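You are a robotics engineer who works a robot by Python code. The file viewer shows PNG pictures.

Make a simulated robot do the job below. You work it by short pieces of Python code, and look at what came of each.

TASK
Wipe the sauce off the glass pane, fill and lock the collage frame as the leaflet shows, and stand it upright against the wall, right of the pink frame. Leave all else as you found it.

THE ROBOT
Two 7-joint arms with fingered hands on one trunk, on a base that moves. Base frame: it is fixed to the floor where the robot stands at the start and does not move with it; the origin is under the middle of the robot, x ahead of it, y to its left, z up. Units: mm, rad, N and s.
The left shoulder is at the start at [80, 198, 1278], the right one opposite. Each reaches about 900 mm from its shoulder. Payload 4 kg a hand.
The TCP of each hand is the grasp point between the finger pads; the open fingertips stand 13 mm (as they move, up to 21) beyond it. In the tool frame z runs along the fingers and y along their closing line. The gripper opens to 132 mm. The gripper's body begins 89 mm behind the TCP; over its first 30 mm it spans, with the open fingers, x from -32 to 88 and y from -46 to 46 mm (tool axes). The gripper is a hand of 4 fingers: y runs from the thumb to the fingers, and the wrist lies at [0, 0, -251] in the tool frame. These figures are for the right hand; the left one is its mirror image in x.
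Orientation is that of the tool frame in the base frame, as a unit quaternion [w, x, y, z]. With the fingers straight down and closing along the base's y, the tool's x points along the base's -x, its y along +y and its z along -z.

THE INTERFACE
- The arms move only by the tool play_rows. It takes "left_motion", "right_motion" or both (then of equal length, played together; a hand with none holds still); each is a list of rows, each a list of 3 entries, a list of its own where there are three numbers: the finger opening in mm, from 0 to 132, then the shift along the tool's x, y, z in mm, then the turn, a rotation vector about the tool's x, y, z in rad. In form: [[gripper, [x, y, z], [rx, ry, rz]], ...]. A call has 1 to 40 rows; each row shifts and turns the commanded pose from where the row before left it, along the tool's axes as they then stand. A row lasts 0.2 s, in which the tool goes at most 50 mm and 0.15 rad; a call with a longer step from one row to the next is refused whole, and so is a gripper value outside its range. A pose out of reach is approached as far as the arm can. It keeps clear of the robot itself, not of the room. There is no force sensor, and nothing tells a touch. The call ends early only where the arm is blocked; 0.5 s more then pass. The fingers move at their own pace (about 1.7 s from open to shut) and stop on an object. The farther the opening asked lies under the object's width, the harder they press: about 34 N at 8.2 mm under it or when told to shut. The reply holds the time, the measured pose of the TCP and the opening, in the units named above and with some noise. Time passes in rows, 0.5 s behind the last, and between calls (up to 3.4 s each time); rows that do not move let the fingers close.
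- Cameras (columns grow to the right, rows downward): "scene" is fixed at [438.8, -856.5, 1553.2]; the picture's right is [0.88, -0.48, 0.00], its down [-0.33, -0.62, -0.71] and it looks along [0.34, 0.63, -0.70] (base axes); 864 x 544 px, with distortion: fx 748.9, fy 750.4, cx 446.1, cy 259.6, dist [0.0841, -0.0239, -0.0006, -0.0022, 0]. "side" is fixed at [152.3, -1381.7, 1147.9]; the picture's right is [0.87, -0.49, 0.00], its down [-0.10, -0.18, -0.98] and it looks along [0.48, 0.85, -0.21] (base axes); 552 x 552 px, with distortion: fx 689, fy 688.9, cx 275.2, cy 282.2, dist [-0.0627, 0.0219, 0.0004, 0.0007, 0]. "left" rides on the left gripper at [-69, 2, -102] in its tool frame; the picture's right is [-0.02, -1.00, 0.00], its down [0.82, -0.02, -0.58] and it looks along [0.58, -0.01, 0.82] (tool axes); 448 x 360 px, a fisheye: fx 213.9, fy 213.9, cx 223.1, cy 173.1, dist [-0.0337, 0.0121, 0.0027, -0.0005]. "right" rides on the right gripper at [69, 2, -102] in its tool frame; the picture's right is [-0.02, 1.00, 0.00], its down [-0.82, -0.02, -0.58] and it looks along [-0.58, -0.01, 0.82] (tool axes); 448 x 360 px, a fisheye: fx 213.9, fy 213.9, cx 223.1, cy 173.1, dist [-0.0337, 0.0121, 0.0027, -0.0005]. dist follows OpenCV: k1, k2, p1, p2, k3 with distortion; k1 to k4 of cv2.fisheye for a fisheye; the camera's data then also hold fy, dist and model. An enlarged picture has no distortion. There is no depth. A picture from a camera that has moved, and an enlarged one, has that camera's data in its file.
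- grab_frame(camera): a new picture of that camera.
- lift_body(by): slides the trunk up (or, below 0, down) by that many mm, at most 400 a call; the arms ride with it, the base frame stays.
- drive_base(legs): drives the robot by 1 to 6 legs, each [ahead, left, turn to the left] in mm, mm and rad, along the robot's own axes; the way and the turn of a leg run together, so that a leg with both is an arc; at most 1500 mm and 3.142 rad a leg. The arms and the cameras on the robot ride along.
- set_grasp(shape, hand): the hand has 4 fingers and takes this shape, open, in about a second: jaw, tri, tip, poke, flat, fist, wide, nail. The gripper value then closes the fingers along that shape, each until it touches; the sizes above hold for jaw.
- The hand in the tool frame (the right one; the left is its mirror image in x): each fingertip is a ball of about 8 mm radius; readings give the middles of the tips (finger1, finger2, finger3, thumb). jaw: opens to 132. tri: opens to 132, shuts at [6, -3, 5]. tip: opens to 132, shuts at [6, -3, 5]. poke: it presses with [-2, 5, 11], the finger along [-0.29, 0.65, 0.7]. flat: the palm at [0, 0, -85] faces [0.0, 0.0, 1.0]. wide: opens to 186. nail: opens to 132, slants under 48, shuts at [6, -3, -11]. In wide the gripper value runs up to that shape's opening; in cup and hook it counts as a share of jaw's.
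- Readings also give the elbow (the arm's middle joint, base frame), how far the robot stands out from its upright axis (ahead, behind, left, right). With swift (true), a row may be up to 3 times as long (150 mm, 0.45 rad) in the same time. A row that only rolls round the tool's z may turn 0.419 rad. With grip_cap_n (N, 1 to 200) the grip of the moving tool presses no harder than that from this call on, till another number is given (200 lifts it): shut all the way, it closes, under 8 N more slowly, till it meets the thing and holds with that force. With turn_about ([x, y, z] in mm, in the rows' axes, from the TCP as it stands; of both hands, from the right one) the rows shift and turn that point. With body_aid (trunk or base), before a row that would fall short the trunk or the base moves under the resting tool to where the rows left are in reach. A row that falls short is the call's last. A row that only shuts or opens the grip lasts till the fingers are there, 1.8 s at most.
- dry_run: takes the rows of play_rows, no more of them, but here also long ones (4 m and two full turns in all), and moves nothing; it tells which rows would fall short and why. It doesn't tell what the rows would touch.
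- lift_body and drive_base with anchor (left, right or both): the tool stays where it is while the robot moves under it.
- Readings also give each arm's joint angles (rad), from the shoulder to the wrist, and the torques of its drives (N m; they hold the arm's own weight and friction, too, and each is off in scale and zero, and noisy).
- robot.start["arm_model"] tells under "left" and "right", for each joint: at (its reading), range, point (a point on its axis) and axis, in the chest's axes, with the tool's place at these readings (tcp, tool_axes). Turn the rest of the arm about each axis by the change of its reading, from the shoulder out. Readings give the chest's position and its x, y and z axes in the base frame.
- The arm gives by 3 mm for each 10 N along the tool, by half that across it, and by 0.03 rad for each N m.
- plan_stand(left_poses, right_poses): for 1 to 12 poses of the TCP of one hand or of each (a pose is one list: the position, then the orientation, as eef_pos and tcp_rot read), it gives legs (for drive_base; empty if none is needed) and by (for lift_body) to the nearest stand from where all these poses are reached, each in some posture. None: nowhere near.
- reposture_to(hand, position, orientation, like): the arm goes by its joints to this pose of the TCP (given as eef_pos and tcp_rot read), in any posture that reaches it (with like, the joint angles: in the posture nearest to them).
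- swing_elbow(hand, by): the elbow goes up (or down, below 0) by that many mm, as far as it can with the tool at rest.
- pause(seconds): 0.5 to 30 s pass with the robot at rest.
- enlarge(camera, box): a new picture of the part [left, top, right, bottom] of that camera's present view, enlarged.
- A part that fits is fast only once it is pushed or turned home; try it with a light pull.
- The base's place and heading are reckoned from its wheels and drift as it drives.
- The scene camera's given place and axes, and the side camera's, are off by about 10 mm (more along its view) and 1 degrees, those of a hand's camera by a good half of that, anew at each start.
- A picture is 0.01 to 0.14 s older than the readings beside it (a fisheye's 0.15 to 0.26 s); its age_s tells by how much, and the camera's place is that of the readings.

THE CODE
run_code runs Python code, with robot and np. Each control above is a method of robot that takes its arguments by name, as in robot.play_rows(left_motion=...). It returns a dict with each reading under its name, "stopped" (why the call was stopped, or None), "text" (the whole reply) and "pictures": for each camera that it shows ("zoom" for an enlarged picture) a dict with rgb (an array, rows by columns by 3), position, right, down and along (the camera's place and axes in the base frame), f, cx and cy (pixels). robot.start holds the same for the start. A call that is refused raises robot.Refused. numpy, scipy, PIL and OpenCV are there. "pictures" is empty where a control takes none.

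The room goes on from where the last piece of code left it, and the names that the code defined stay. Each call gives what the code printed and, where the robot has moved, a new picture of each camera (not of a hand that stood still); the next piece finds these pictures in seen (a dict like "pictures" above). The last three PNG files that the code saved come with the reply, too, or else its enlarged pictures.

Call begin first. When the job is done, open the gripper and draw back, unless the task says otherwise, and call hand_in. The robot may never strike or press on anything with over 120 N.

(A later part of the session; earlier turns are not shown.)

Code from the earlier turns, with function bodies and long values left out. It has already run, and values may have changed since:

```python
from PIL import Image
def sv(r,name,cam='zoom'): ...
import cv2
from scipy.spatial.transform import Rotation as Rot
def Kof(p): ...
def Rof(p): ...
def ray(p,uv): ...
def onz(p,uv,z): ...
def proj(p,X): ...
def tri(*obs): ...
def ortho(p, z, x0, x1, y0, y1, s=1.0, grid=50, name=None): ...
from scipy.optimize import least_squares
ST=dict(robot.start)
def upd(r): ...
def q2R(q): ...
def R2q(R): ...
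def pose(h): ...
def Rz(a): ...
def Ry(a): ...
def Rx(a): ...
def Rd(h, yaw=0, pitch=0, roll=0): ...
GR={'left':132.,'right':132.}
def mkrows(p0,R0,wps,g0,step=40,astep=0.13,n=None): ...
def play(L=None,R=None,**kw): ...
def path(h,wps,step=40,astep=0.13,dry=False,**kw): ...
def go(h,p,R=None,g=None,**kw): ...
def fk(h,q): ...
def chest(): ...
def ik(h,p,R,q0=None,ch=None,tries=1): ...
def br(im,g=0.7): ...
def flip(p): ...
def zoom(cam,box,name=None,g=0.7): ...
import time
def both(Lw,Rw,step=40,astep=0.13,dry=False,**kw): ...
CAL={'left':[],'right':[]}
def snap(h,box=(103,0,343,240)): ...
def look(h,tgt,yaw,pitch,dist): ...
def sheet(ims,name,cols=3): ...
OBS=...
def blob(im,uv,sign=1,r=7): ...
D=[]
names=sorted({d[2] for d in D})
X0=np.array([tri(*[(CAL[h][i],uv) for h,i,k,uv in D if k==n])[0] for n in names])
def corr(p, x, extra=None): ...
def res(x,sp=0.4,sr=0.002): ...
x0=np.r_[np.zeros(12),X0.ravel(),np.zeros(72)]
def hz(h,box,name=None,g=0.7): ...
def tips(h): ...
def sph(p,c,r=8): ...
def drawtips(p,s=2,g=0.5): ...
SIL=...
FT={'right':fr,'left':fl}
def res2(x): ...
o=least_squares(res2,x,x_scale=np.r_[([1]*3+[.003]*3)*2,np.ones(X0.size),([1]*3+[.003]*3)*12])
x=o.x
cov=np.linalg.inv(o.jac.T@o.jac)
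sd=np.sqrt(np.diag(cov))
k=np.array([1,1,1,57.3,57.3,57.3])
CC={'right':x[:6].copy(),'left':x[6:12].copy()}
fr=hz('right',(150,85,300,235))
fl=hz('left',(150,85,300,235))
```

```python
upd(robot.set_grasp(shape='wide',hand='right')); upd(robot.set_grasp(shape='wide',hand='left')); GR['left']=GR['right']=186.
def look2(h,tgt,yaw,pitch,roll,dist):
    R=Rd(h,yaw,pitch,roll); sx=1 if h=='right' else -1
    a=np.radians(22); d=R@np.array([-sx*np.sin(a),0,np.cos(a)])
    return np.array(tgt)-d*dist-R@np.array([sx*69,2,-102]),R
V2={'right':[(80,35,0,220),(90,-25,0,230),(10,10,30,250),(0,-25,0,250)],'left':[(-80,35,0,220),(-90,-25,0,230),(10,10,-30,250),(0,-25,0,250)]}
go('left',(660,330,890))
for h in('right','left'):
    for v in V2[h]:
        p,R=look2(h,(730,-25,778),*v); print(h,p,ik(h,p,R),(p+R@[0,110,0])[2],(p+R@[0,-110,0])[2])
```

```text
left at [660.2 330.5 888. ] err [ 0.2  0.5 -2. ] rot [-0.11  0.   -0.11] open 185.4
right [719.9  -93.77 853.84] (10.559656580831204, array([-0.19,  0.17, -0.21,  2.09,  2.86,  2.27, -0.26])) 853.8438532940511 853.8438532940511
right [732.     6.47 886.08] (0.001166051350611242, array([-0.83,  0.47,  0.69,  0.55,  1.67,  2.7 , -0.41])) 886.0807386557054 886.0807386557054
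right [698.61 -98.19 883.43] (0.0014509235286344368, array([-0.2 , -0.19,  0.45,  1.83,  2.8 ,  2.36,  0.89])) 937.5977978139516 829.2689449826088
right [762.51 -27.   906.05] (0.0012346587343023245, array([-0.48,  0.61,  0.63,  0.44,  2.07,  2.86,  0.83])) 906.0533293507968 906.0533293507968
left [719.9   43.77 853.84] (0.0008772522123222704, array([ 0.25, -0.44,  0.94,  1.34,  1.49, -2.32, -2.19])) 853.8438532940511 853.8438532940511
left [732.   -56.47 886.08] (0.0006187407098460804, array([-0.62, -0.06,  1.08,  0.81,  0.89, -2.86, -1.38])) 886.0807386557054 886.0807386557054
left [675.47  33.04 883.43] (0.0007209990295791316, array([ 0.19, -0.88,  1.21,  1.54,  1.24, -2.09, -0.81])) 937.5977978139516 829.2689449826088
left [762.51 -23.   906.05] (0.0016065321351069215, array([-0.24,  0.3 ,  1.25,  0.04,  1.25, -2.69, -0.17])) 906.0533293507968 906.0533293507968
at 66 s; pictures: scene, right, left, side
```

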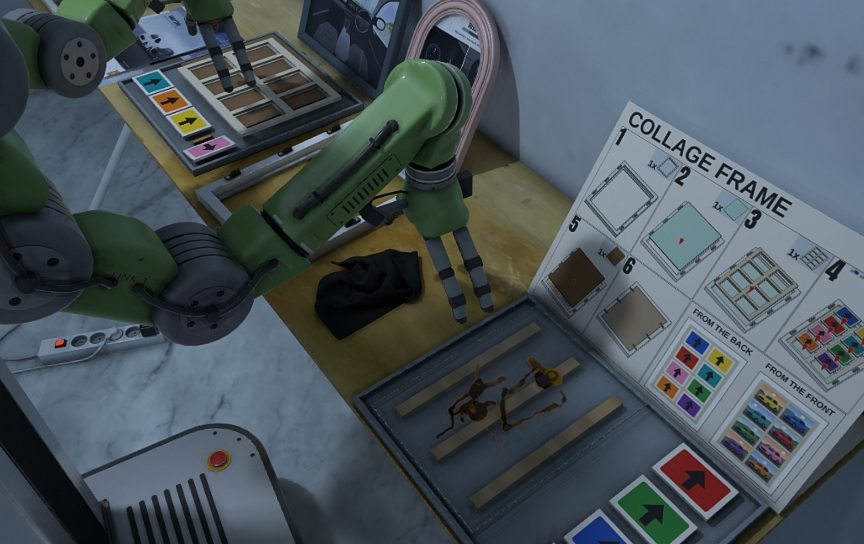

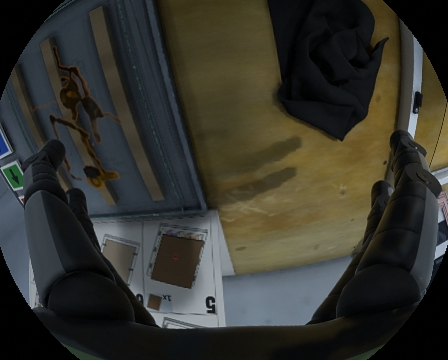

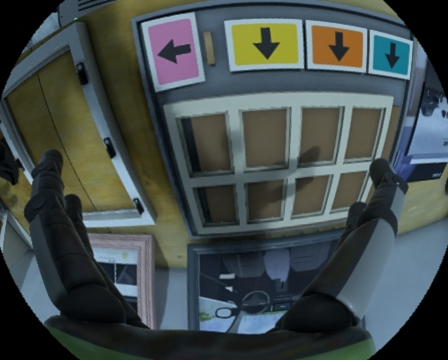

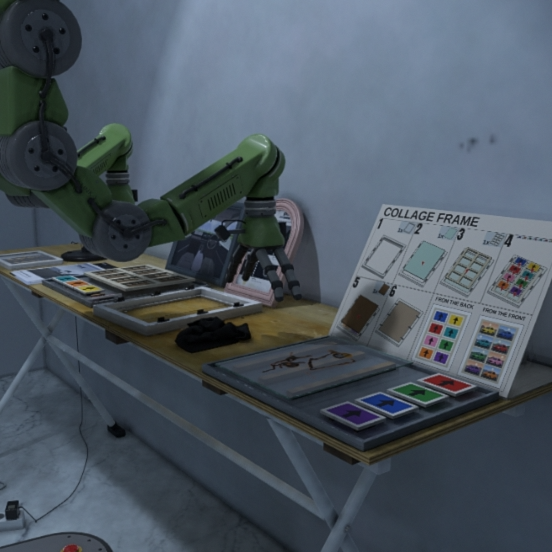

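```python
def ok(h,wps,verbose=True):
    p0,R0=pose(h); W=[];R=R0
    for w in wps:
        if len(w)>1 and w[1] is not None: R=w[1]
        W.append((w[0],R,GR[h]))
    rows=mkrows(p0,R0,W,0,40,0.13)
    if len(rows)>40: rows=mkrows(p0,R0,W,0,120,0.4)
    t=robot.dry_run(**{h+'_motion':rows})['text']
    good='every row is in reach' in t
    if not good and verbose: print(t.split('\n')[0])
    return good
V2={'right':[(70,25,0,230),(90,-25,0,230),(10,10,25,250),(0,-20,0,240)],'left':[(-80,30,0,220),(-90,-20,0,230),(10,10,-25,250),(0,-15,0,240)]}
for h in('right','left'):
    for v in V2[h]:
        p,R=look2(h,(730,-25,778),*v)
        if ok(h,[(p,R)]):
            go(h,p,R); CAL[h].append(snap(h,(120,10,326,216)))
    if h=='right': go('right',(700,-380,880),Rd('right',0))
ims=[]
for h in('right','left'):
    for p in CAL[h][6:]:
        q=corr(p,CC[h]);im=br(p['rgb']).copy()
        for u in proj(q,x[12:12+X0.size].reshape(-1,3)): cv2.circle(im,tuple(int(round(a)) for a in u),9,(255,0,0),1)
        ims.append(im)
sheet(ims,'a.png',4)
```

```text
right at [710.5 -84.9 871.8] err [ 0.02 -0.42  0.22] rot [ 0.14  0.01 -0.1 ] open 185.4
right at [732.1   6.5 885.4] err [ 0.1   0.03 -0.68] rot [ 0.01 -0.14  0.11] open 185.4
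right at [696.1 -90.6 888.7] err [ 0.14 -2.06 -0.03] rot [ 0.19  0.28 -0.11] open 185.4
right at [752.4 -26.8 900. ] err [0.82 0.2  1.59] rot [-0.23 -0.08  0.04] open 185.5
right at [ 701.5 -380.8  878.3] err [ 1.5 -0.8 -1.7] rot [0.   0.11 0.23] open 185.5
left at [723.   35.3 858.7] err [ 1.9  -1.7  -0.91] rot [ 0.2   0.08 -0.35] open 185.4
left at [730.1 -48.  889.2] err [-1.9  -1.07  0.79] rot [ 0.04  0.19 -0.13] open 185.4
left at [676.4  23.7 889. ] err [0.12 0.63 0.27] rot [-0.08 -0.06  0.01] open 185.4
left at [740.8 -22.5 899.8] err [-0.2   0.5  -0.03] rot [ 0.23  0.06 -0.03] open 185.4
at 92 s; pictures: scene, right, left, side, a.png
```

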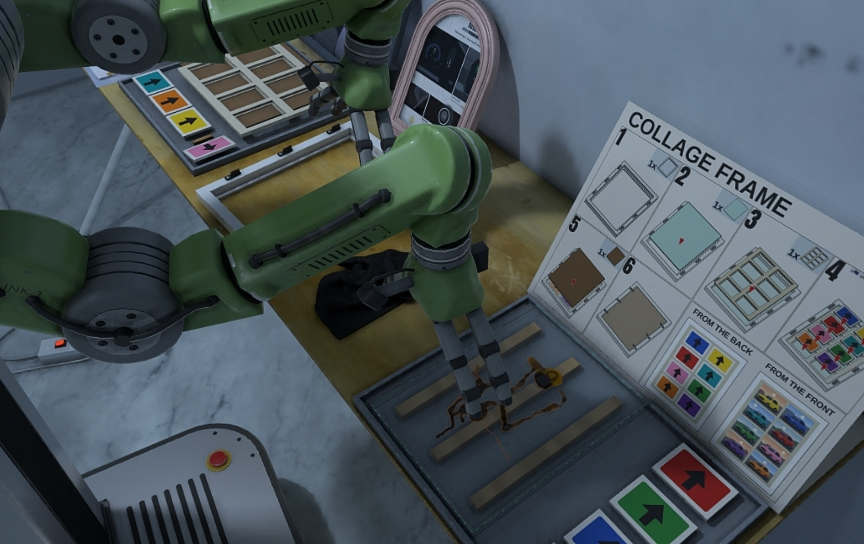

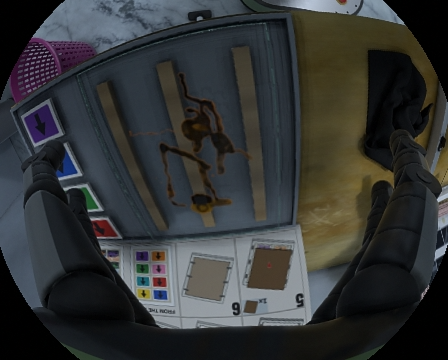

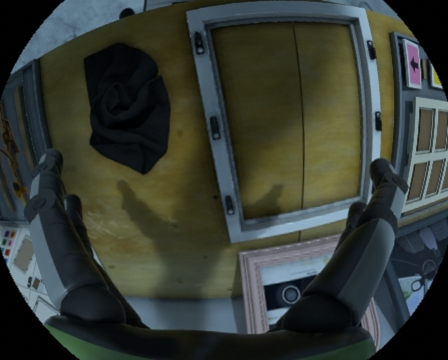

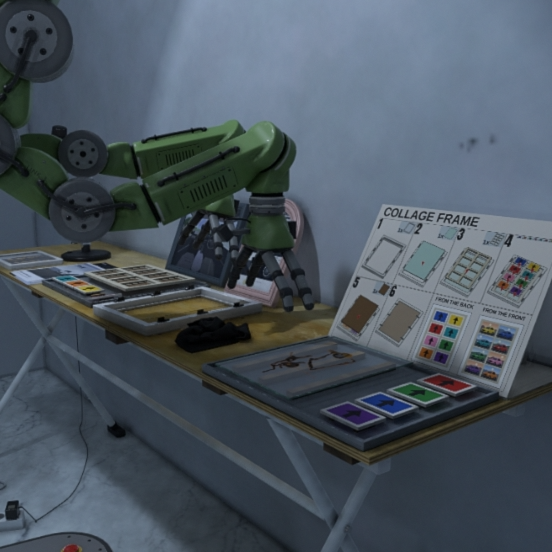

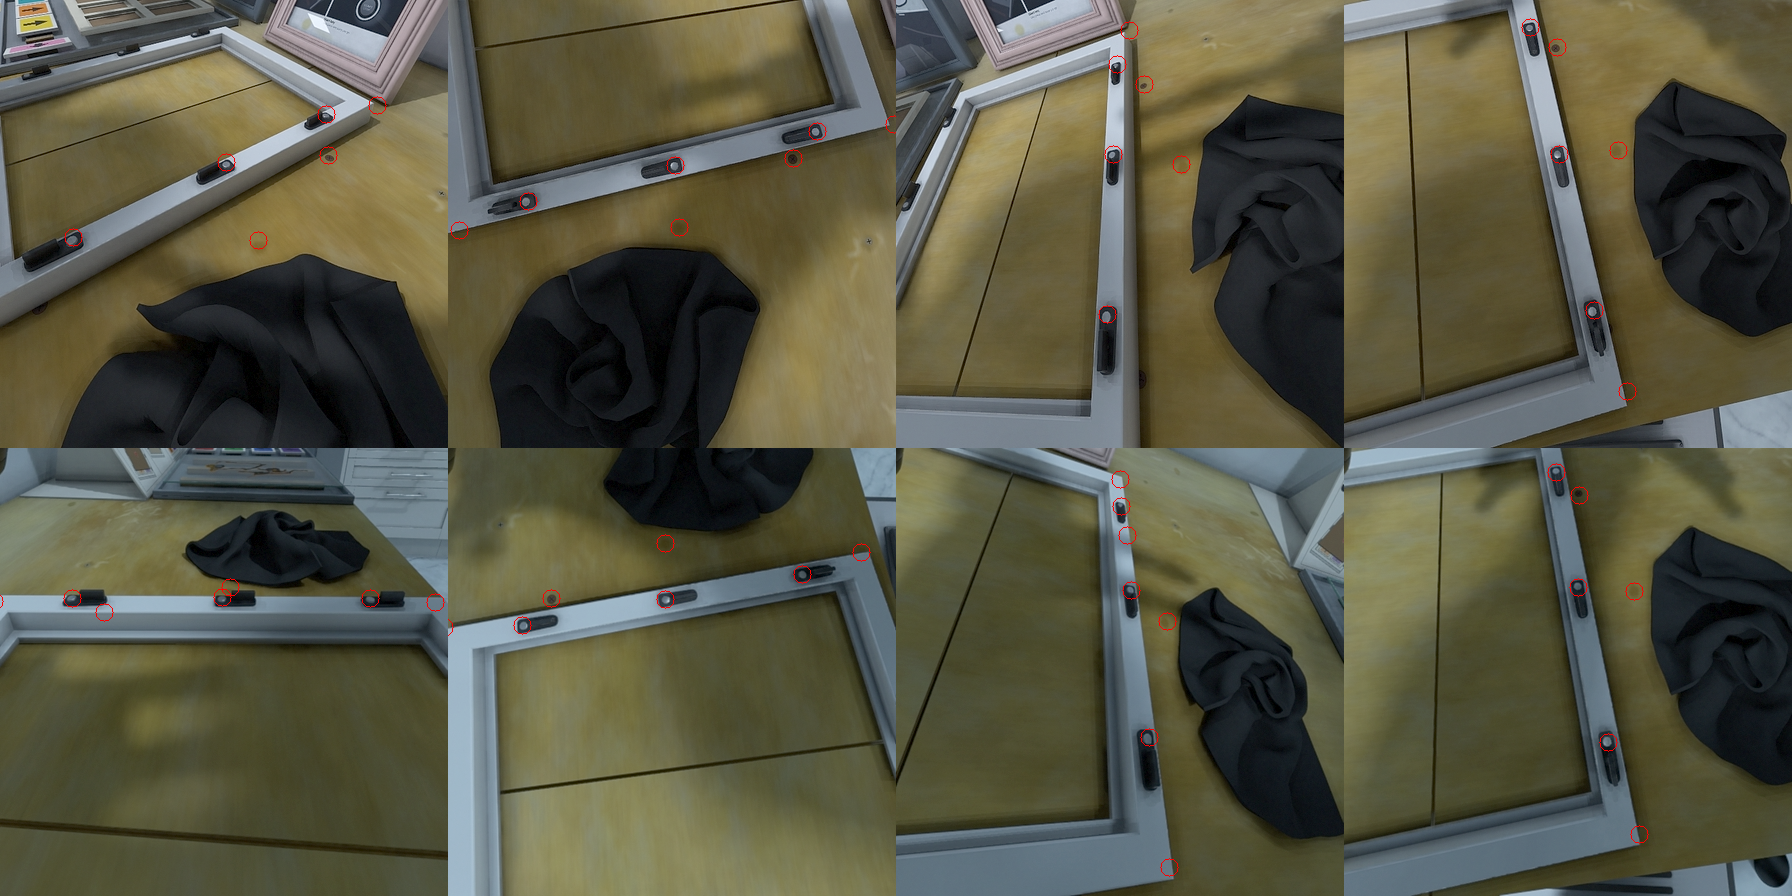

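```python
O2={'right':[dict(n=(74,241),m=(226,165),f=(326,117),s=(329,158),k=(258,243),c=(370,98)),dict(n=(527,202),m=(674,165),f=(816,131),s=(792,159),k=(679,229),c=(885,124)),dict(n=(1107,317),m=(1113,156),f=(1117,66),s=(1143,86),k=(1182,166),c=(1124,33)),dict(n=(1593,312),m=(1558,155),f=(1529,28),s=(1555,48),k=(1617,151),d=(1626,405))],
'left':[dict(f=(72,599),m=(221,599),n=(370,599)),dict(f=(522,625),m=(666,599),n=(803,574),s=(551,599),k=(666,544),d=(868,552)),dict(n=(1147,738),m=(1130,591),f=(1120,507),k=(1167,623),d=(1173,879),c=(1118,475)),dict(n=(1607,741),m=(1577,587),f=(1555,472),s=(1578,494),k=(1634,591),d=(1639,843))]}
D=[d for d in D if d[1]<6]
for h in O2:
    for i,o in enumerate(O2[h]):
        for k,uv in o.items():
            uv=np.array(uv,float)-[448*i,448*(h=='left')]
            if k in'nmf': uv=blob(CAL[h][i+6]['rgb'],uv,1,9 if k=='n' else 6)
            if k=='s': uv=blob(CAL[h][i+6]['rgb'],uv,-1,9)
            D.append((h,i+6,k,uv))
def res(x,sp=0.5,sr=0.002):
    c={'right':x[:6],'left':x[6:12]};X=x[12:12+3*len(names)].reshape(-1,3);E=x[12+3*len(names):].reshape(-1,6);o=[]
    for h,i,k,uv in D:
        q=corr(CAL[h][i],c[h],E[i+10*(h=='left')]);o.append((proj(q,X[names.index(k)])[0]-uv)/(1.5 if k in'kcd' else 0.6))
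    return np.r_[np.ravel(o),(E/([sp]*3+[sr]*3)).ravel(),x[:12]/np.array(([6]*3+[.012]*3)*2)]
x=np.r_[x[:12+X0.size],np.zeros(120)]
xs=np.r_[([1]*3+[.003]*3)*2,np.ones(X0.size),([1]*3+[.003]*3)*20];k=np.array([1,1,1,57.3,57.3,57.3])
for f in(res,res2):
    o=least_squares(f,x,x_scale=xs,loss='soft_l1')
    x=o.x;print(np.sqrt(np.mean(o.fun[:2*len(D)]**2)),res2(x)[-32:]*.4);cov=np.linalg.inv(o.jac.T@o.jac);sd=np.sqrt(np.diag(cov))
    print(x[:6]*k,sd[:6]*k);print(x[6:12]*k,sd[6:12]*k)
    for n,a in zip(names,x[12:12+X0.size].reshape(-1,3)):print(n,a)
print(x[12+X0.size:].reshape(-1,6)*k)
print([(d[:3],r) for d,r in zip(D,o.fun[:2*len(D)].reshape(-1,2)) if np.linalg.norm(r)>3])
```

```text
1.211817816296137 [-0.2   0.86  1.87 -0.89 -0.32  1.59  2.6  -1.58  0.03  1.48  2.19 -0.85  0.32  1.98  2.72 -1.45  2.24  1.38  0.64  1.81  0.54  0.64  0.81  0.67
  1.9   1.52  0.91  1.64  2.08  1.82  0.88  1.13]
[ 3.3  -6.12  8.6  -0.48  0.21  0.44] [0.74 0.97 1.46 0.2  0.22 0.28]
[-5.86  5.58 -1.58  0.22 -0.13  0.08] [0.75 0.98 1.55 0.21 0.22 0.27]
c [888.64   0.02 775.57]
d [588.21 -63.25 770.97]
f [837.64  -4.18 776.41]
k [740.94 -70.55 752.67]
m [738.91 -24.1  777.01]
n [641.08 -44.07 777.31]
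s [829.76 -24.12 750.59]
1.213769605033281 [-0.36 -0.61  0.11  0.19 -0.59  0.21  0.99 -0.62 -0.26 -0.19  0.18  0.26 -0.63  0.17  0.85 -1.14  2.08  0.74 -0.15  2.13  0.46  0.25  0.42  0.94
  1.69  0.67 -0.11  2.09  1.54  0.98  0.12  1.15]
[ 3.66 -9.25  7.91 -1.01  0.08  0.25] [0.46 0.46 0.78 0.17 0.17 0.18]
[-5.46  4.62 -3.12  0.14 -0.28 -0.13] [0.57 0.5  0.81 0.17 0.17 0.19]
c [889.41   0.84 775.77]
d [587.97 -63.98 772.01]
f [838.16  -3.63 776.99]
k [741.37 -70.69 753.5 ]
m [739.17 -24.02 777.97]
n [641.08 -44.5  778.44]
s [830.42 -23.72 750.86]
[[-0.62  0.2  -0.01  0.02  0.07  0.04]
 [-0.61  1.38 -0.46  0.11  0.08 -0.04]
 [-0.02  0.23  0.26  0.02 -0.    0.06]
 [-0.51  0.85  0.05  0.07  0.05  0.1 ]
 [-0.59 -0.4   0.47 -0.06  0.05 -0.07]
 [ 0.34 -0.95 -0.71 -0.07 -0.08 -0.01]
 [-0.12  0.39  0.45  0.15  0.02  0.02]
 [ 0.24  0.01  0.37  0.01 -0.06 -0.01]
 [ 0.26 -0.04  0.09  0.   -0.11  0.03]
 [ 0.09 -0.39 -0.69 -0.08 -0.04 -0.05]
 [ 0.46 -0.15  0.25 -0.03 -0.19  0.06]
 [-0.43  0.15  0.08  0.02  0.04  0.09]
 [ 0.05 -0.26 -0.65 -0.1   0.05 -0.06]
 [ 0.67  0.45  0.1   0.04 -0.08  0.  ]
 [-0.06  0.07 -0.11  0.01  0.06 -0.01]
 [ 0.12 -0.13 -0.67  0.01 -0.01 -0.01]
 [-0.03 -0.11  0.13 -0.03 -0.01  0.01]
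 [ 0.29 -0.05  0.23 -0.02 -0.05 -0.01]
 [ 0.39 -0.17  0.03 -0.03 -0.03 -0.01]
 [-0.24 -0.28 -0.04 -0.05  0.05 -0.01]]
[(('right', 3, 'k'), array([1.54, 3.89])), (('left', 2, 'k'), array([0.04, 4.8 ])), (('left', 2, 'd'), array([-11.55,  -1.22]))]
at 92 s; pictures: none, as the robot has not moved
```

```python
CC={'right':x[:6].copy(),'left':x[6:12].copy()}; FEAT=dict(zip(names,x[12:12+X0.size].reshape(-1,3)))
def native(h):
    p=robot.grab_frame(camera=h)['pictures'][h];q=corr(flip(p),CC[h]);q['tcp']=pose(h);q['tips']=np.array(ST[h+'_fingertips']);return q
def natuv(h,X,q=None):
    q=q or native(h);return np.array([447,359])-proj(q,X)
def zat(h,X,w=75,name=None,q=None,g=0.7):
    u=natuv(h,X,q)[0];u=np.clip(u,w/2,np.array([448,360])-w/2)
    return hz(h,(u[0]-w/2,u[1]-w/2,u[0]+w/2,u[1]+w/2),name,g)
def tiles(h,pts,w=90):
    q=native(h);U=natuv(h,pts,q);lo=np.clip(U.min(0)-3,0,None);hi=np.minimum(U.max(0)+3,[448,360])
    n=np.maximum(1,np.ceil((hi-lo)/(w*0.9))).astype(int);T=[]
    for i in range(n[0]):
        for j in range(n[1]):
            c=lo+(hi-lo)*(np.array([i,j])+.5)/n;c=np.clip(c,w/2,np.array([448,360])-w/2)
            T.append(hz(h,(c[0]-w/2,c[1]-w/2,c[0]+w/2,c[1]+w/2)))
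    return dict(T=T,nat=q,position=q['position'])
def sample(V,P):
    # colours of 3D points P (H,W,3) from a tiled view
    H,W=P.shape[:2];P=P.reshape(-1,3);out=np.zeros((H,W,3),np.float32);best=np.zeros((H,W),np.float32)
    for p in([V['nat']]+V['T'] if 'T' in V else [V]):
        if p.get('model'): uv=proj(p,P);wt=np.full(len(P),1e-3)
        else:
            c=(P-p['position'])@Rof(p);uv=np.c_[p['f']*c[:,0]/c[:,2]+p['cx'],p['f']*c[:,1]/c[:,2]+p['cy']];h,w=p['rgb'].shape[:2]
            wt=np.minimum(np.minimum(uv[:,0],w-1-uv[:,0]),np.minimum(uv[:,1],h-1-uv[:,1]));wt[c[:,2]<=0]=-1
        uv=uv.reshape(H,W,2).astype(np.float32);wt=wt.reshape(H,W)
        im=cv2.remap(p['rgb'],uv[...,0],uv[...,1],cv2.INTER_CUBIC);m=wt>best;out[m]=im[m];best[m]=wt[m]
    return out.astype(np.uint8)
def omap(V,z,c,yaw,hu,hv,s=3,grid=20,name=None,g=0.7,lines=None):
    # plan view round centre c, picture up = heading yaw (u), left = v
    H=int(2*hu*s);W=int(2*hv*s);U,Vv=np.meshgrid(hu-(np.arange(H)+.5)/s,hv-(np.arange(W)+.5)/s,indexing='ij');R=Rz(yaw)
    P=U[...,None]*R[:,0]+Vv[...,None]*R[:,1]+np.array([c[0],c[1],z]);im=br(sample(V,P),g).copy()
    if grid:
        for u in np.arange(-(hu//grid)*grid,hu+.1,grid):
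            y=int((hu-u)*s);cv2.line(im,(0,y),(7,y),(255,255,0),1);cv2.putText(im,str(int(u)),(9,y+4),0,0.35,(255,255,0),1)
        for v in np.arange(-(hv//grid)*grid,hv+.1,grid):
            xx=int((hv-v)*s);cv2.line(im,(xx,0),(xx,7),(255,255,0),1);cv2.putText(im,str(int(v)),(xx-10,18),0,0.35,(255,255,0),1)
    for L in lines or []:
        L=np.array(L,float);pp=np.c_[(hv-L[:,1])*s-.5,(hu-L[:,0])*s-.5]
        for a,b in zip(pp[:-1],pp[1:]):
            for t in np.linspace(0,1,max(2,int(np.linalg.norm(b-a)/8))):
                q=np.round(a+(b-a)*t).astype(int)
                if 0<=q[0]<W and 0<=q[1]<H: im[q[1],q[0]]=(255,0,0)
    if name: Image.fromarray(im).save(name)
    return im
def rect(c,yaw,a,b,z=None):
    R=Rz(yaw);c=np.array([c[0],c[1],c[2] if z is None else z],float)
    return np.array([c+R@[i*a/2,j*b/2,0] for i,j in((-1,-1),(1,-1),(1,1),(-1,1))])
go('left',(680,150,880),Rd('left',8))
go('right',(775,-420,890),Rd('right',8,-15));upd(robot.pause(seconds=.5))
t=time.time();P1=tiles('right',rect((775,-430,770),8,340,300),110);print(len(P1['T']),time.time()-t)
omap(P1,770,(775,-430),8,180,170,3,name='a.png',g=0.6);
```

```text
left at [679.4 150.9 880.5] err [-0.6  0.9  0.5] rot [ 0.02 -0.23 -0.09] open 185.4
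right at [ 774.2 -419.7  891.1] err [-0.8  0.3  1.1] rot [ 0.32 -0.   -0.29] open 185.5
9 7.029226541519165
at 95 s; pictures: scene, right, left, side, a.png
```

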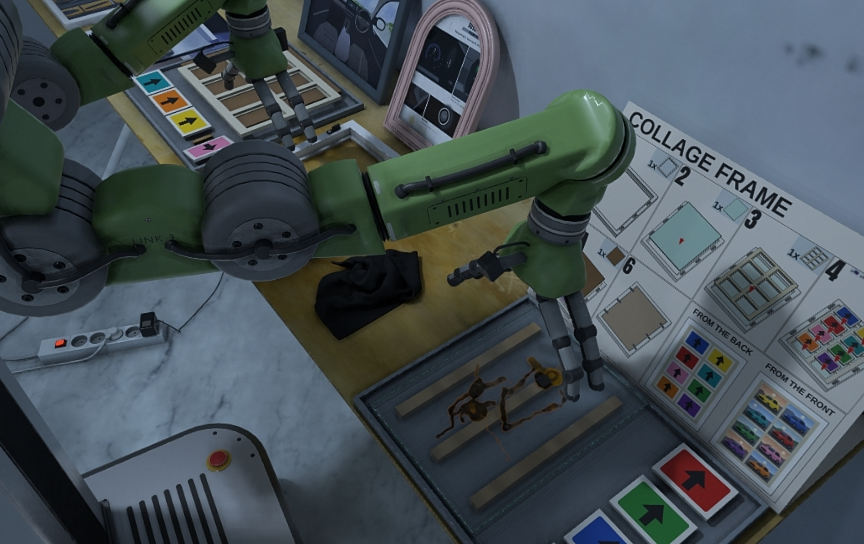

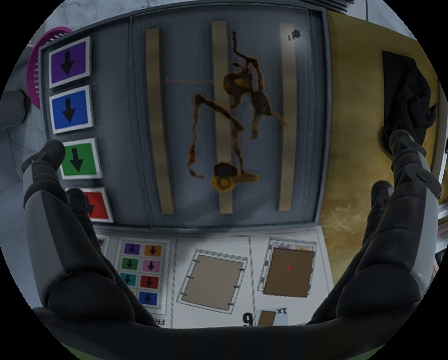

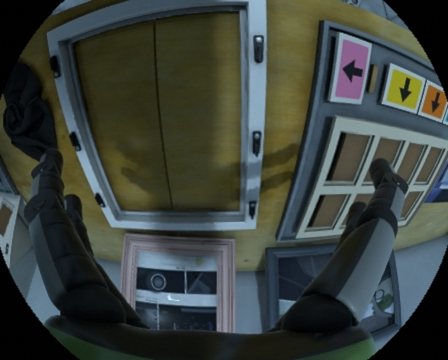

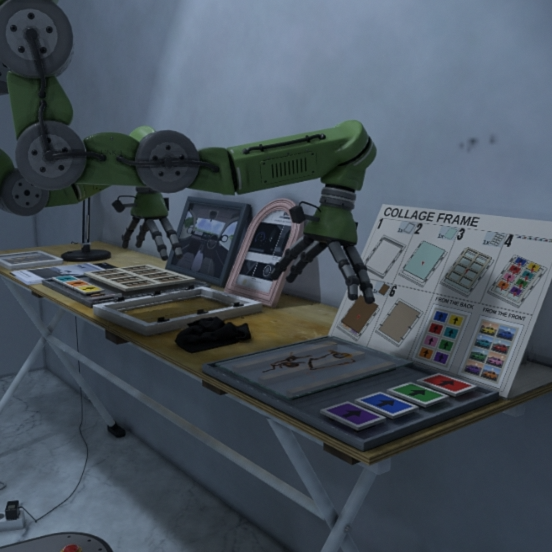

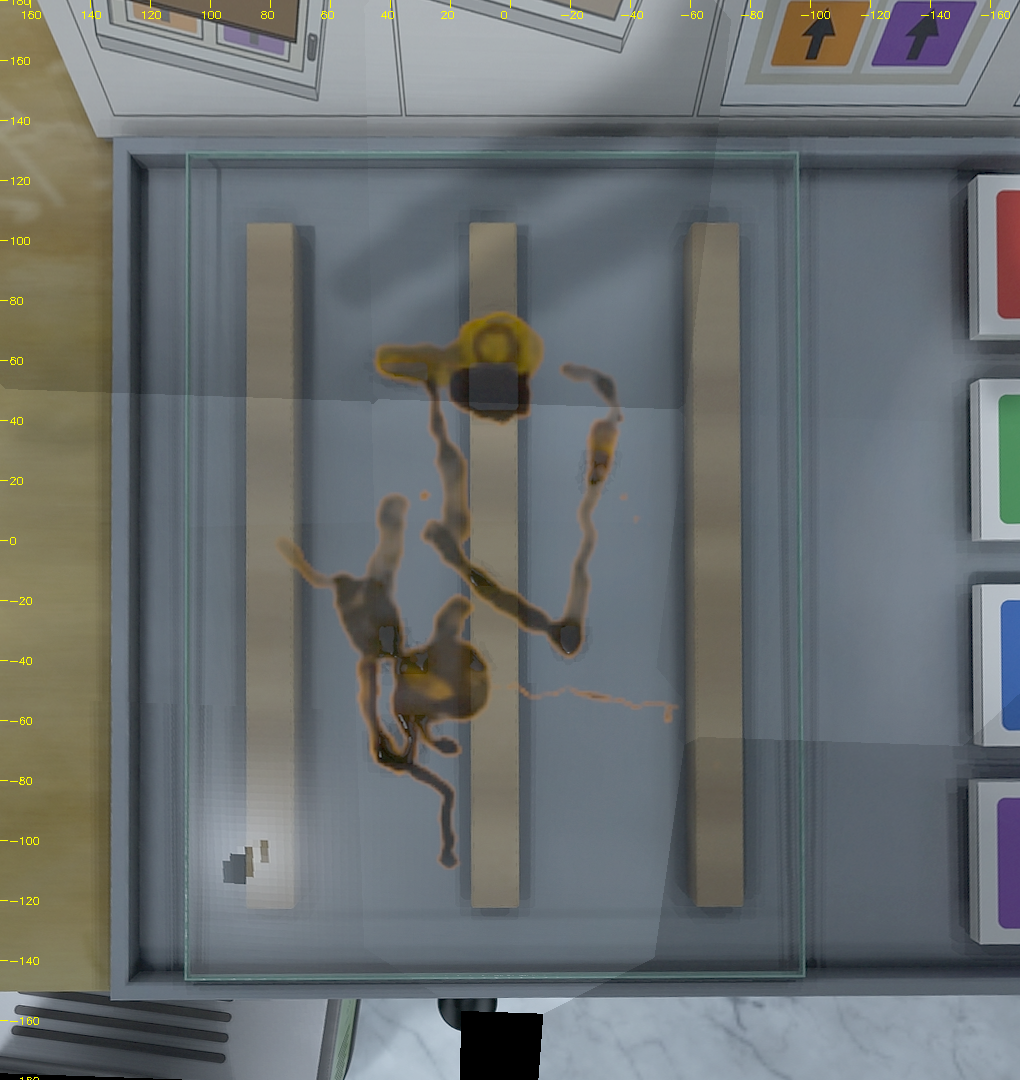

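```python
def uv2w(c,yaw,u,v,z): return np.array([c[0],c[1],0])+Rz(yaw)@[u,v,0]+[0,0,z]
def o2w(px,py,c,yaw,hu,hv,s,z): return uv2w(c,yaw,hu-(py+.5)/s,hv-(px+.5)/s,z)
A=[o2w(a,b,(775,-430),8,180,170,3,770) for a,b in((186,978),(186,153),(798,153),(804,976))]
print(np.array(A))
p,R=(660,-430,830),Rd('right',8,12)
if ok('right',[(p,R)]): go('right',p,R)
upd(robot.pause(seconds=.5));q=native('right')
Z=[zat('right',a,50,q=q) for a in A]
ims=[]
for z,a in zip(Z,A):
    im=br(z['rgb'],.6).copy();u=proj(z,a)[0];cv2.circle(im,(int(u[0]),int(u[1])),2,(255,0,0),-1);ims.append(im)
sheet(ims,'a.png',2)
```

```text
[[ 615.25 -343.56  770.  ]
 [ 887.57 -305.29  770.  ]
 [ 915.96 -507.3   770.  ]
 [ 644.58 -547.46  770.  ]]
right at [ 659.5 -430.5  830.2] err [-0.5 -0.5  0.2] rot [-0.13  0.02 -0.17] open 185.5
at 97 s; pictures: scene, right, side, a.png
```

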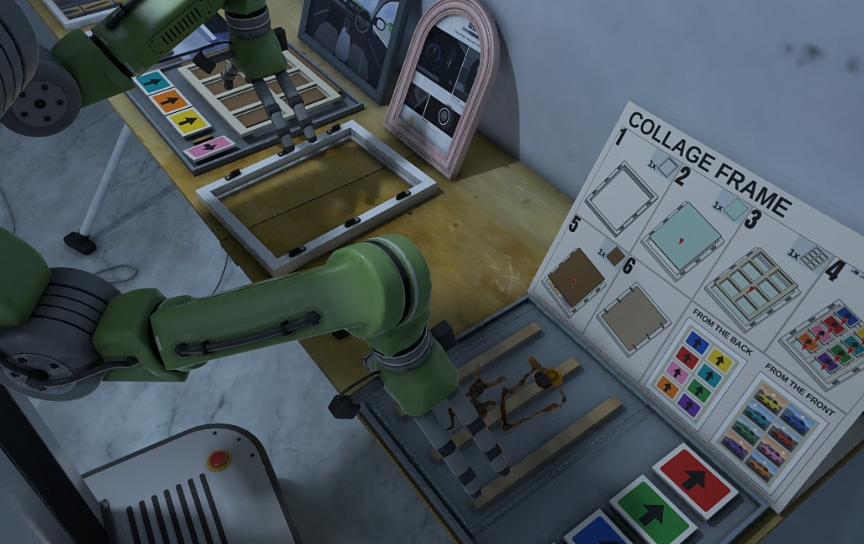

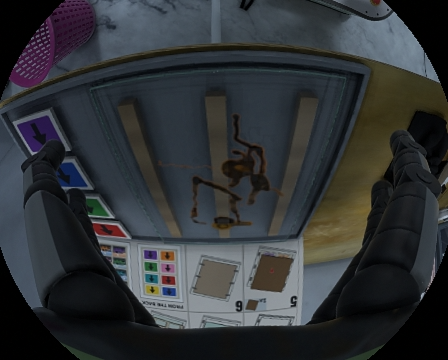

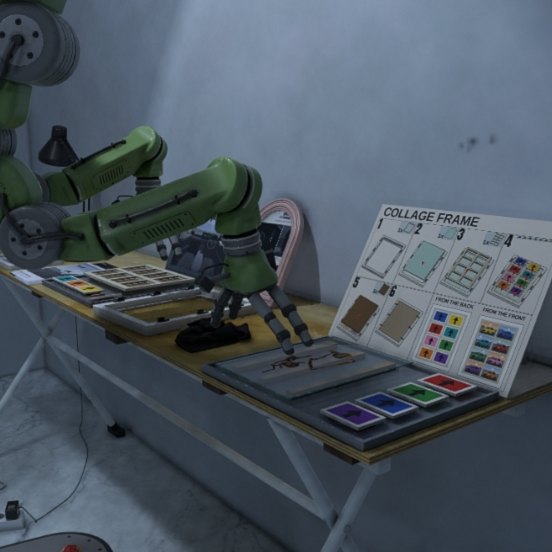

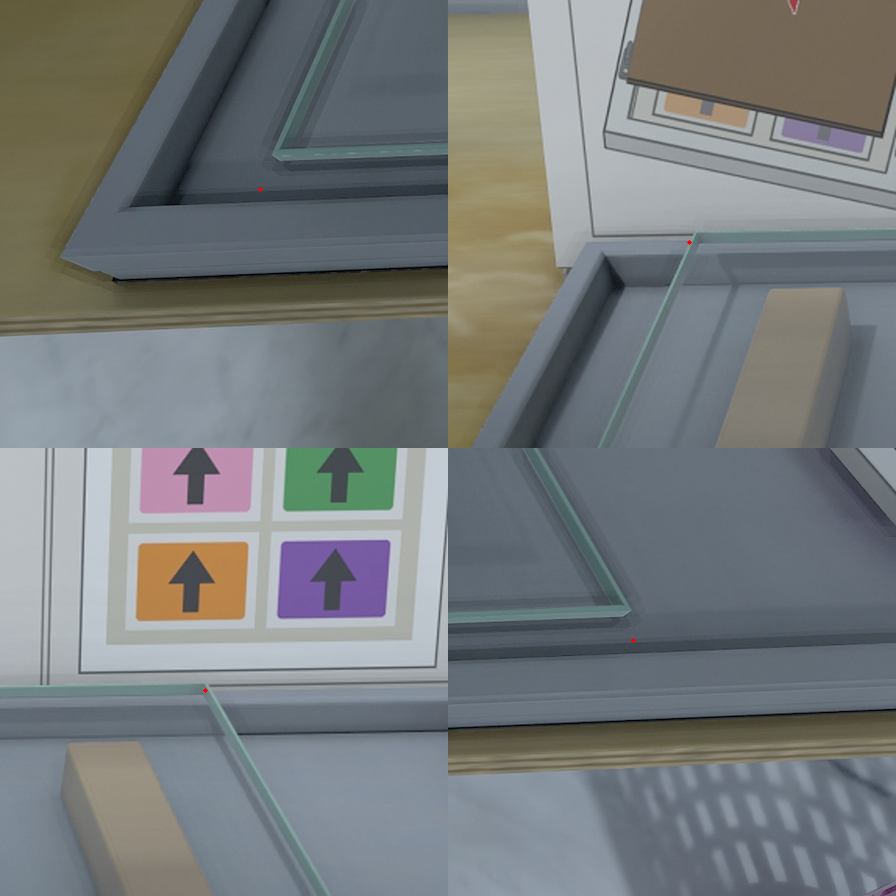

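```python
def rayO(V,X): # ray of view V through world point X
    d=np.array(X)-V['position'];return V['position'],d/np.linalg.norm(d)
def rayP(p,uv): return p['position'],ray(p,uv)
def cross(*rs):
    A=np.zeros((3,3));b=np.zeros(3);L=[]
    for o,d in rs: M=np.eye(3)-np.outer(d,d);A+=M;b+=M@o;L.append((M,o))
    X=np.linalg.solve(A,b);return X,[round(float(np.linalg.norm(M@(X-o))),1) for M,o in L]
f=lambda a,b:rayO(P1,o2w(a,b,(775,-430),8,180,170,3,770))
print('pane NL top',cross(f(185,979),rayP(Z[0],(272,152))))
print('pane NL bot',cross(f(187,976),rayP(Z[0],(281,160))))
print('pane FL top',cross(f(185,152),rayP(Z[1],(694-448,233))))
print('pane FR top',cross(f(799,152),rayP(Z[2],(208,685-448))))
print('pane NR top',cross(f(805,977),rayP(Z[3],(631-448,611-448))))
print('rim NL outer',cross(f(110,1000),rayP(Z[0],(61,256))))
print('rim NL inner',cross(f(128,982),rayP(Z[0],(121,209))))
print('rim FL inner',cross(f(130,153),rayP(Z[1],(603-448,252))))
print('floor FL',cross(f(148,169),rayP(Z[1],(623-448,287))))
print('slat FL',cross(f(247,223),rayP(Z[1],(768-448,289))))
print('slat FR',cross(f(739,223),rayP(Z[2],(140,742-448))))
```

```text
pane NL top (array([ 618.6 , -345.91,  776.16]), [0.4, 0.4])
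pane NL bot (array([ 618.31, -345.71,  773.5 ]), [0.7, 0.7])
pane FL top (array([ 886.09, -306.96,  772.91]), [0.5, 0.5])
pane FR top (array([ 915.29, -507.24,  771.45]), [0.2, 0.2])
pane NR top (array([ 646.69, -545.06,  775.54]), [0.1, 0.1])
rim NL outer (array([ 604.53, -319.83,  769.39]), [0.6, 0.6])
rim NL inner (array([ 610.92, -324.42,  769.3 ]), [0.1, 0.1])
rim FL inner (array([ 886.64, -285.21,  767.25]), [0.1, 0.1])
floor FL (array([ 886.99, -287.29,  758.97]), [0.2, 0.2])
slat FL (array([ 867.01, -329.11,  770.57]), [0.2, 0.2])
slat FR (array([ 890.28, -491.18,  769.75]), [0.0, 0.0])
at 97 s; pictures: none, as the robot has not moved
```

```python
go('right',(800,-230,850),Rd('right',8))
upd(robot.set_grasp(shape='jaw',hand='right'));GR['right']=60.
go('right',(830,-170,800),Rd('right',8),60)
go('right',(830,-170,773),Rd('right',8),60,step=15)
def rel(h,d,n=1,rv=(0,0,0),g=None,**kw):
    p,R=pose(h);g=GR[h] if g is None else g
    rows=[[float(g),[float(a) for a in R.T@np.array(d,float)/n],[float(a) for a in R.T@np.radians(rv)/n]]]*n
    return play(**{'L' if h=='left' else 'R':rows},**kw)
p0=pose('right')[0]
for i in range(14):
    r=rel('right',(0,0,-1));p,R=pose('right')
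    print(i+1,p,round(p0[2]-i-1-p[2],1),tips('right')[:,2],np.array(r['right_joint torques']),r['right_opening'])
    if p[2]-(p0[2]-i-1)>2.5: break
```

```text
right at [ 798.8 -231.   851.5] err [-1.2 -1.   1.5] rot [-0.23 -0.02  0.26] open 185.5
right at [ 830.9 -167.2  800.3] err [0.9 2.8 0.3] rot [-0.02  0.34 -0.2 ] open 82.9
right at [ 830.6 -171.9  772.2] err [ 0.6 -1.9 -0.8] rot [ 0.15 -0.56  0.02] open 54.5
1 [ 829.3 -171.1  770.9] 0.3 [766.27 766.44 765.43 765.27] [-0.58 16.16 13.69 10.01  0.02 -0.02  0.14] 59.3
2 [ 829.4 -171.8  772.1] -1.9 [767.47 767.64 766.63 766.47] [-0.26 16.94 13.64  9.55  0.02 -0.02  0.11] 59.3
3 [ 830.4 -171.5  770.2] -1.0 [765.57 765.74 764.73 764.57] [-0.87 16.89 13.58  9.52 -0.02 -0.03  0.13] 59.3
4 [ 829.6 -171.7  768.6] -0.4 [763.97 764.14 763.13 762.97] [-0.17 16.96 13.28  9.63  0.05 -0.04  0.15] 59.3
5 [ 828.6 -172.1  767.8] -0.6 [763.17 763.34 762.33 762.17] [-0.27 16.86 13.55  9.51  0.03 -0.03  0.11] 59.3
6 [ 829.2 -171.1  766.8] -0.6 [762.17 762.34 761.33 761.17] [-0.91 17.05 13.54  9.43  0.   -0.03  0.13] 59.3
7 [ 829.6 -171.6  764.2] 1.0 [759.57 759.74 758.73 758.57] [-0.61 16.89 13.55  9.52  0.03 -0.02  0.13] 59.3
8 [ 829.3 -171.9  764.4] -0.2 [759.88 759.99 758.82 758.72] [-0.7  15.42 12.57  8.82 -0.01  0.08  0.07] 59.6
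9 [ 829.2 -171.9  764.1] -0.9 [759.58 759.69 758.52 758.42] [-0.48 14.67 11.5   7.85  0.03  0.06  0.08] 59.6
10 [ 829.2 -171.5  763.9] -1.7 [759.34 758.6  758.36 758.19] [-1.08 14.31 10.7   7.    0.16 -0.08  0.14] 60.2
11 [ 829.6 -170.6  763.6] -2.4 [759.04 759.11 758.06 757.89] [-1.21 13.06  9.85  5.91  0.05 -0.02  0.07] 59.9
12 [ 829.6 -170.5  763.9] -3.7 [759.27 759.14 758.43 758.27] [-0.93 12.48  8.73  5.61  0.16 -0.29  0.15] 59.9
at 109 s; pictures: scene, right, side
```

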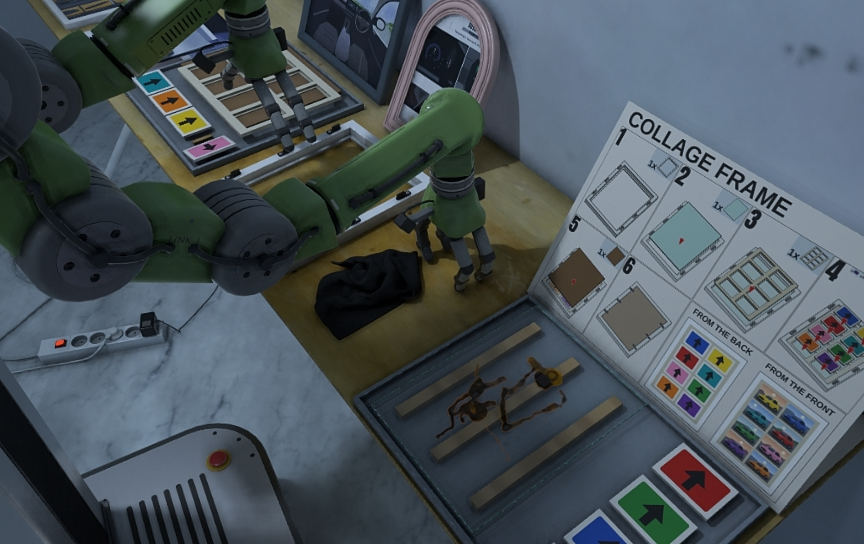

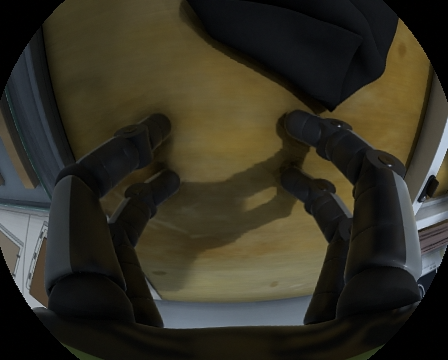

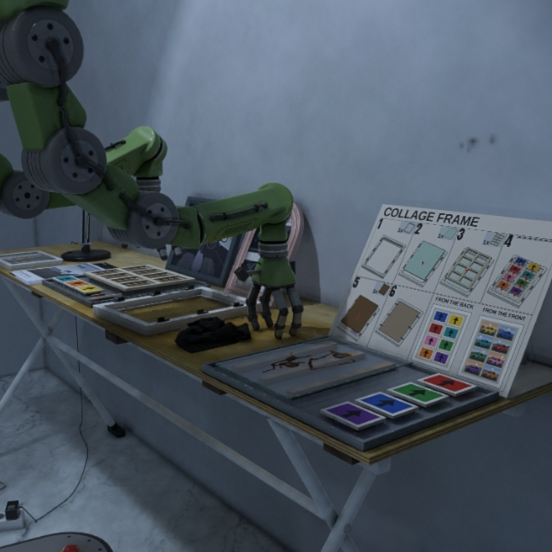

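```python
rel('right',(0,0,12),2)
CMD={};NC={}
def sync(h=None):
    for k in([h] if h else('left','right')): CMD[k]=pose(k);NC[k]=1
sync()
def play(L=None,R=None,contact=False,**kw):
    n=len(L if L is not None else R); r=None
    for i in range(0,n,40):
        a={}
        if L is not None: a['left_motion']=L[i:i+40]
        if R is not None: a['right_motion']=R[i:i+40]
        r=upd(robot.play_rows(**a,**kw))
        for k,rows in a.items():
            h=k[:-7];p,Q=CMD[h]
            for g,d,w in rows: p=p+Q@np.array(d);Q=Q@Rot.from_rotvec(w).as_matrix()
            GR[h]=rows[-1][0];pm,Qm=pose(h)
            if not contact:
                if np.linalg.norm(pm-p)>8: print('OFF',h,pm-p);NC[h]=0
                NC[h]+=1;al=max(1/NC[h],0.12);p=p+al*(pm-p);Q=Rot.from_rotvec(al*Rot.from_matrix(Qm@Q.T).as_rotvec()).as_matrix()@Q
            CMD[h]=(p,Q)
        if r['stopped']: print(r['text'][:600]);sync();break
    return r
def plan(h,wps):
    p0,R0=CMD[h];W=[];R=R0;g=GR[h]
    for w in wps:
        if len(w)>1 and w[1] is not None:R=w[1]
        if len(w)>2 and w[2] is not None:g=w[2]
        W.append((np.array(w[0],float),R,g))
    return p0,R0,W
def rep(h,W):
    p,R1=pose(h);print(h,'at',p,'err',p-W[0],'rot',np.degrees(Rot.from_matrix(R1@W[1].T).as_rotvec()),'open',ST[h+'_opening'])
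def path(h,wps,step=40,astep=0.13,quiet=False,**kw):
    p0,R0,W=plan(h,wps);r=play(**{h[0].upper():mkrows(p0,R0,W,0,step,astep)},**kw)
    if not quiet: rep(h,W[-1])
    return r
def both(Lw,Rw,step=40,astep=0.13,dry=False,quiet=False,**kw):
    P={'left':plan('left',Lw),'right':plan('right',Rw)};n=[]
    for i in range(len(Lw)):
        m=1
        for h in P:
            p0,R0,W=P[h]; pa,Ra=(p0,R0) if i==0 else W[i-1][:2]
            m=max(m,int(np.ceil(np.linalg.norm(W[i][0]-pa)/step)),int(np.ceil(Rot.from_matrix(Ra.T@W[i][1]).magnitude()/astep)))
        n.append(m)
    rows={h:mkrows(*P[h],0,n=n) for h in P}
    if dry:
        t=robot.dry_run(left_motion=rows['left'][:40],right_motion=rows['right'][:40])['text'];print(len(rows['left']),[l for l in t.split('\n') if 'fingertips' not in l]);return 'short' not in t
    r=play(L=rows['left'],R=rows['right'],**kw)
    if not quiet:
        for h in P: rep(h,P[h][2][-1])
    return r
def rel(h,d,n=1,rv=(0,0,0),g=None,**kw):
    p,R=CMD[h];return play(**{h[0].upper():mkrows(p,R,[(p+np.array(d,float),Rot.from_rotvec(np.radians(rv)).as_matrix()@R,GR[h] if g is None else g)],0,n=[n])},**kw)
def grip(h,g,**kw): return play(**{h[0].upper():[[float(g),[0,0,0],[0,0,0]]]},**kw)
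def jac(h):
    q=np.array(ST[h+'_joint angles']);a,b,_=fk(h,q);J=[]
    for i in range(7):
        d=q.copy();d[i]+=1e-4;a2,b2,_=fk(h,d);J.append(np.r_[(a2-a)/1e-1,Rot.from_matrix(b2@b.T).as_rotvec()/1e-4])
    cR=chest()[1];J=np.array(J);return np.c_[J[:,:3]@cR.T,J[:,3:]@cR.T]
T0={}
def tare(h): T0[h]=np.array(ST[h+'_joint torques'])
def force(h):
    w=1/np.array([.3,.3,.2,.12,.08,.08,.05]);J=jac(h)[:,:3];return np.linalg.lstsq(J*w[:,None],-(np.array(ST[h+'_joint torques'])-T0[h])*w,rcond=None)[0]
go('right',(780,-160,850),Rd('right',8),132)
go('right',(700,-140,850),Rd('right',8,-10),132);upd(robot.pause(seconds=1))
C1=tiles('right',rect((700,-140,770),8,200,150),150)
go('right',(700,-180,830),Rd('right',90,5),132);upd(robot.pause(seconds=.5))
C2=tiles('right',rect((700,-140,770),8,200,150),150)
sheet([omap(C1,775,(700,-140),0,110,90,3,g=.4),omap(C2,775,(700,-140),0,110,90,3,g=.4)],'a.png');print(C1['position'],C2['position'])
```

```text
right at [ 779.1 -160.8  851.4] err [-0.9 -0.8  1.4] rot [ 0.13 -0.22  0.02] open 130.6
right at [ 700.4 -140.3  850. ] err [ 0.4 -0.3  0. ] rot [ 0.01 -0.11 -0.06] open 132.2
right at [ 702.2 -181.4  829.9] err [ 2.2 -1.4 -0.1] rot [0.19 0.32 0.1 ] open 132.2
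[ 663.99 -148.28  958.91] [ 704.06 -245.92  925.43]
at 117 s; pictures: scene, right, side, a.png
```

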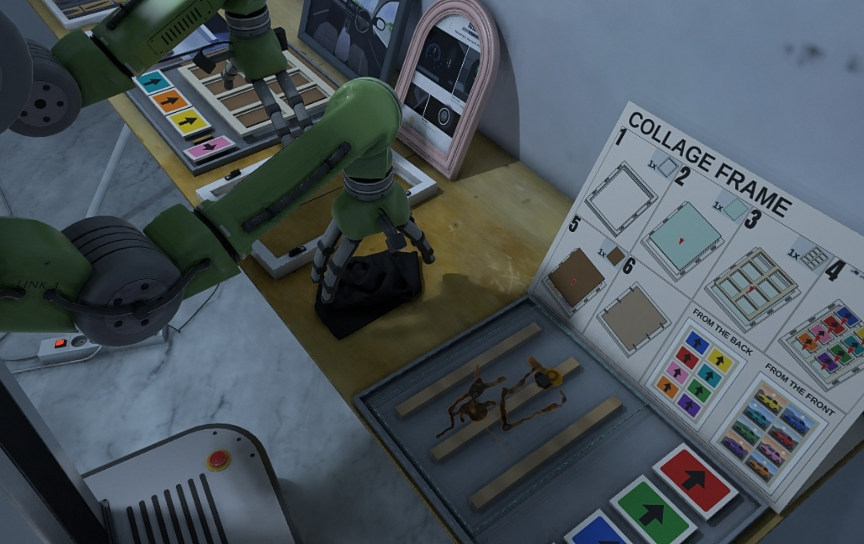

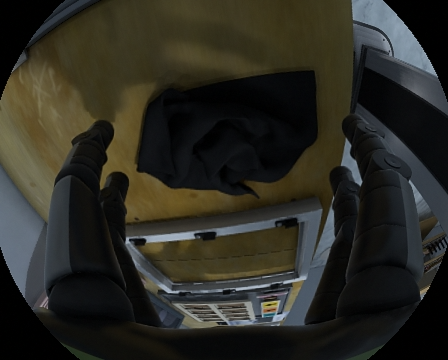

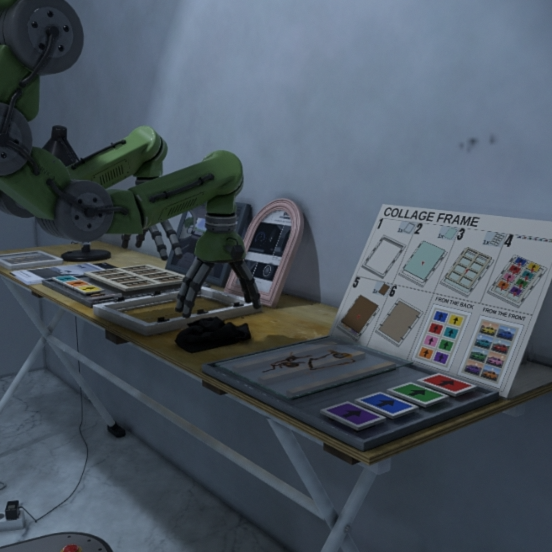

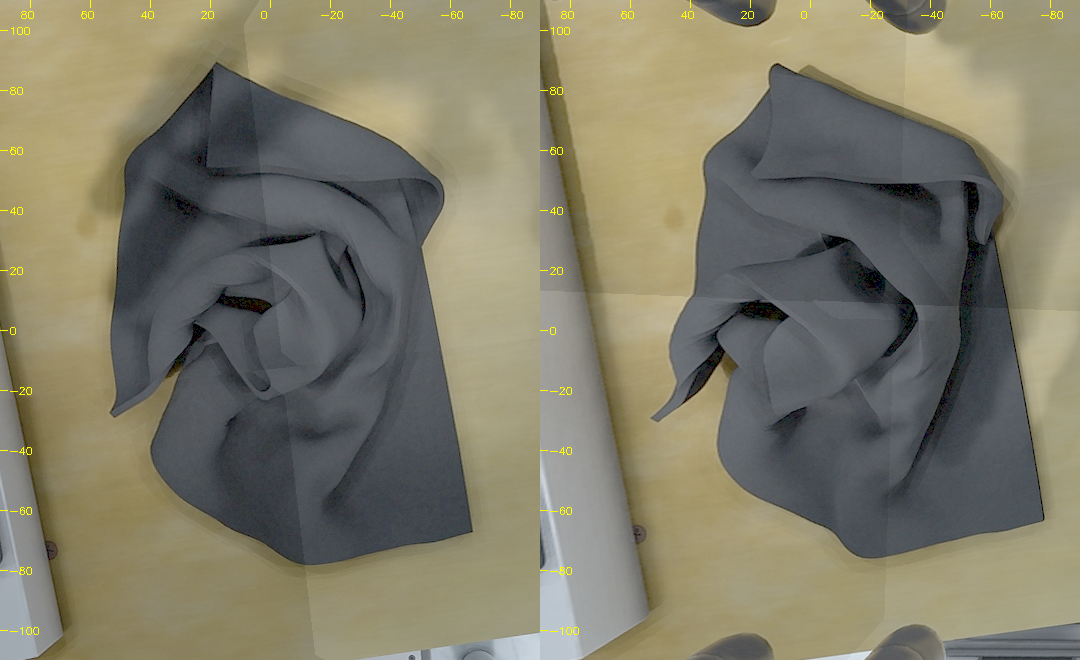

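```python
CLOTH0=np.array([705,-145,751.])
go('right',(705,-145,830),Rd('right',8),80);upd(robot.pause(seconds=.7))
go('right',(705,-145,800),step=20);tare('right')
go('right',(705,-145,772),step=8);print(force('right'))
grip('right',0,grip_cap_n=30);print(ST['right_opening'],force('right'))
zoom('side',(140,270,290,380),'a.png',.5)
go('right',(705,-145,870),step=20);print(force('right'))
zoom('side',(140,240,300,380),'b.png',.5);
```

```text
right at [ 704.4 -145.   829.9] err [-0.6  0.  -0.1] rot [-0.1  -0.24 -0.09] open 79.2
right at [ 705.2 -145.3  800.3] err [ 0.2 -0.3  0.3] rot [0.   0.28 0.16] open 79.2
right at [ 705.1 -146.6  773.1] err [ 0.1 -1.6  1.1] rot [0.   0.23 0.14] open 79.2
[0.23 0.49 0.17]
60.1 [-0.06  0.08  0.89]
right at [ 705.6 -143.7  871.1] err [0.6 1.3 1.1] rot [0.01 0.07 0.1 ] open 5.2
[-0.53 -0.04  0.81]
at 125 s; pictures: scene, right, side, a.png, b.png
```

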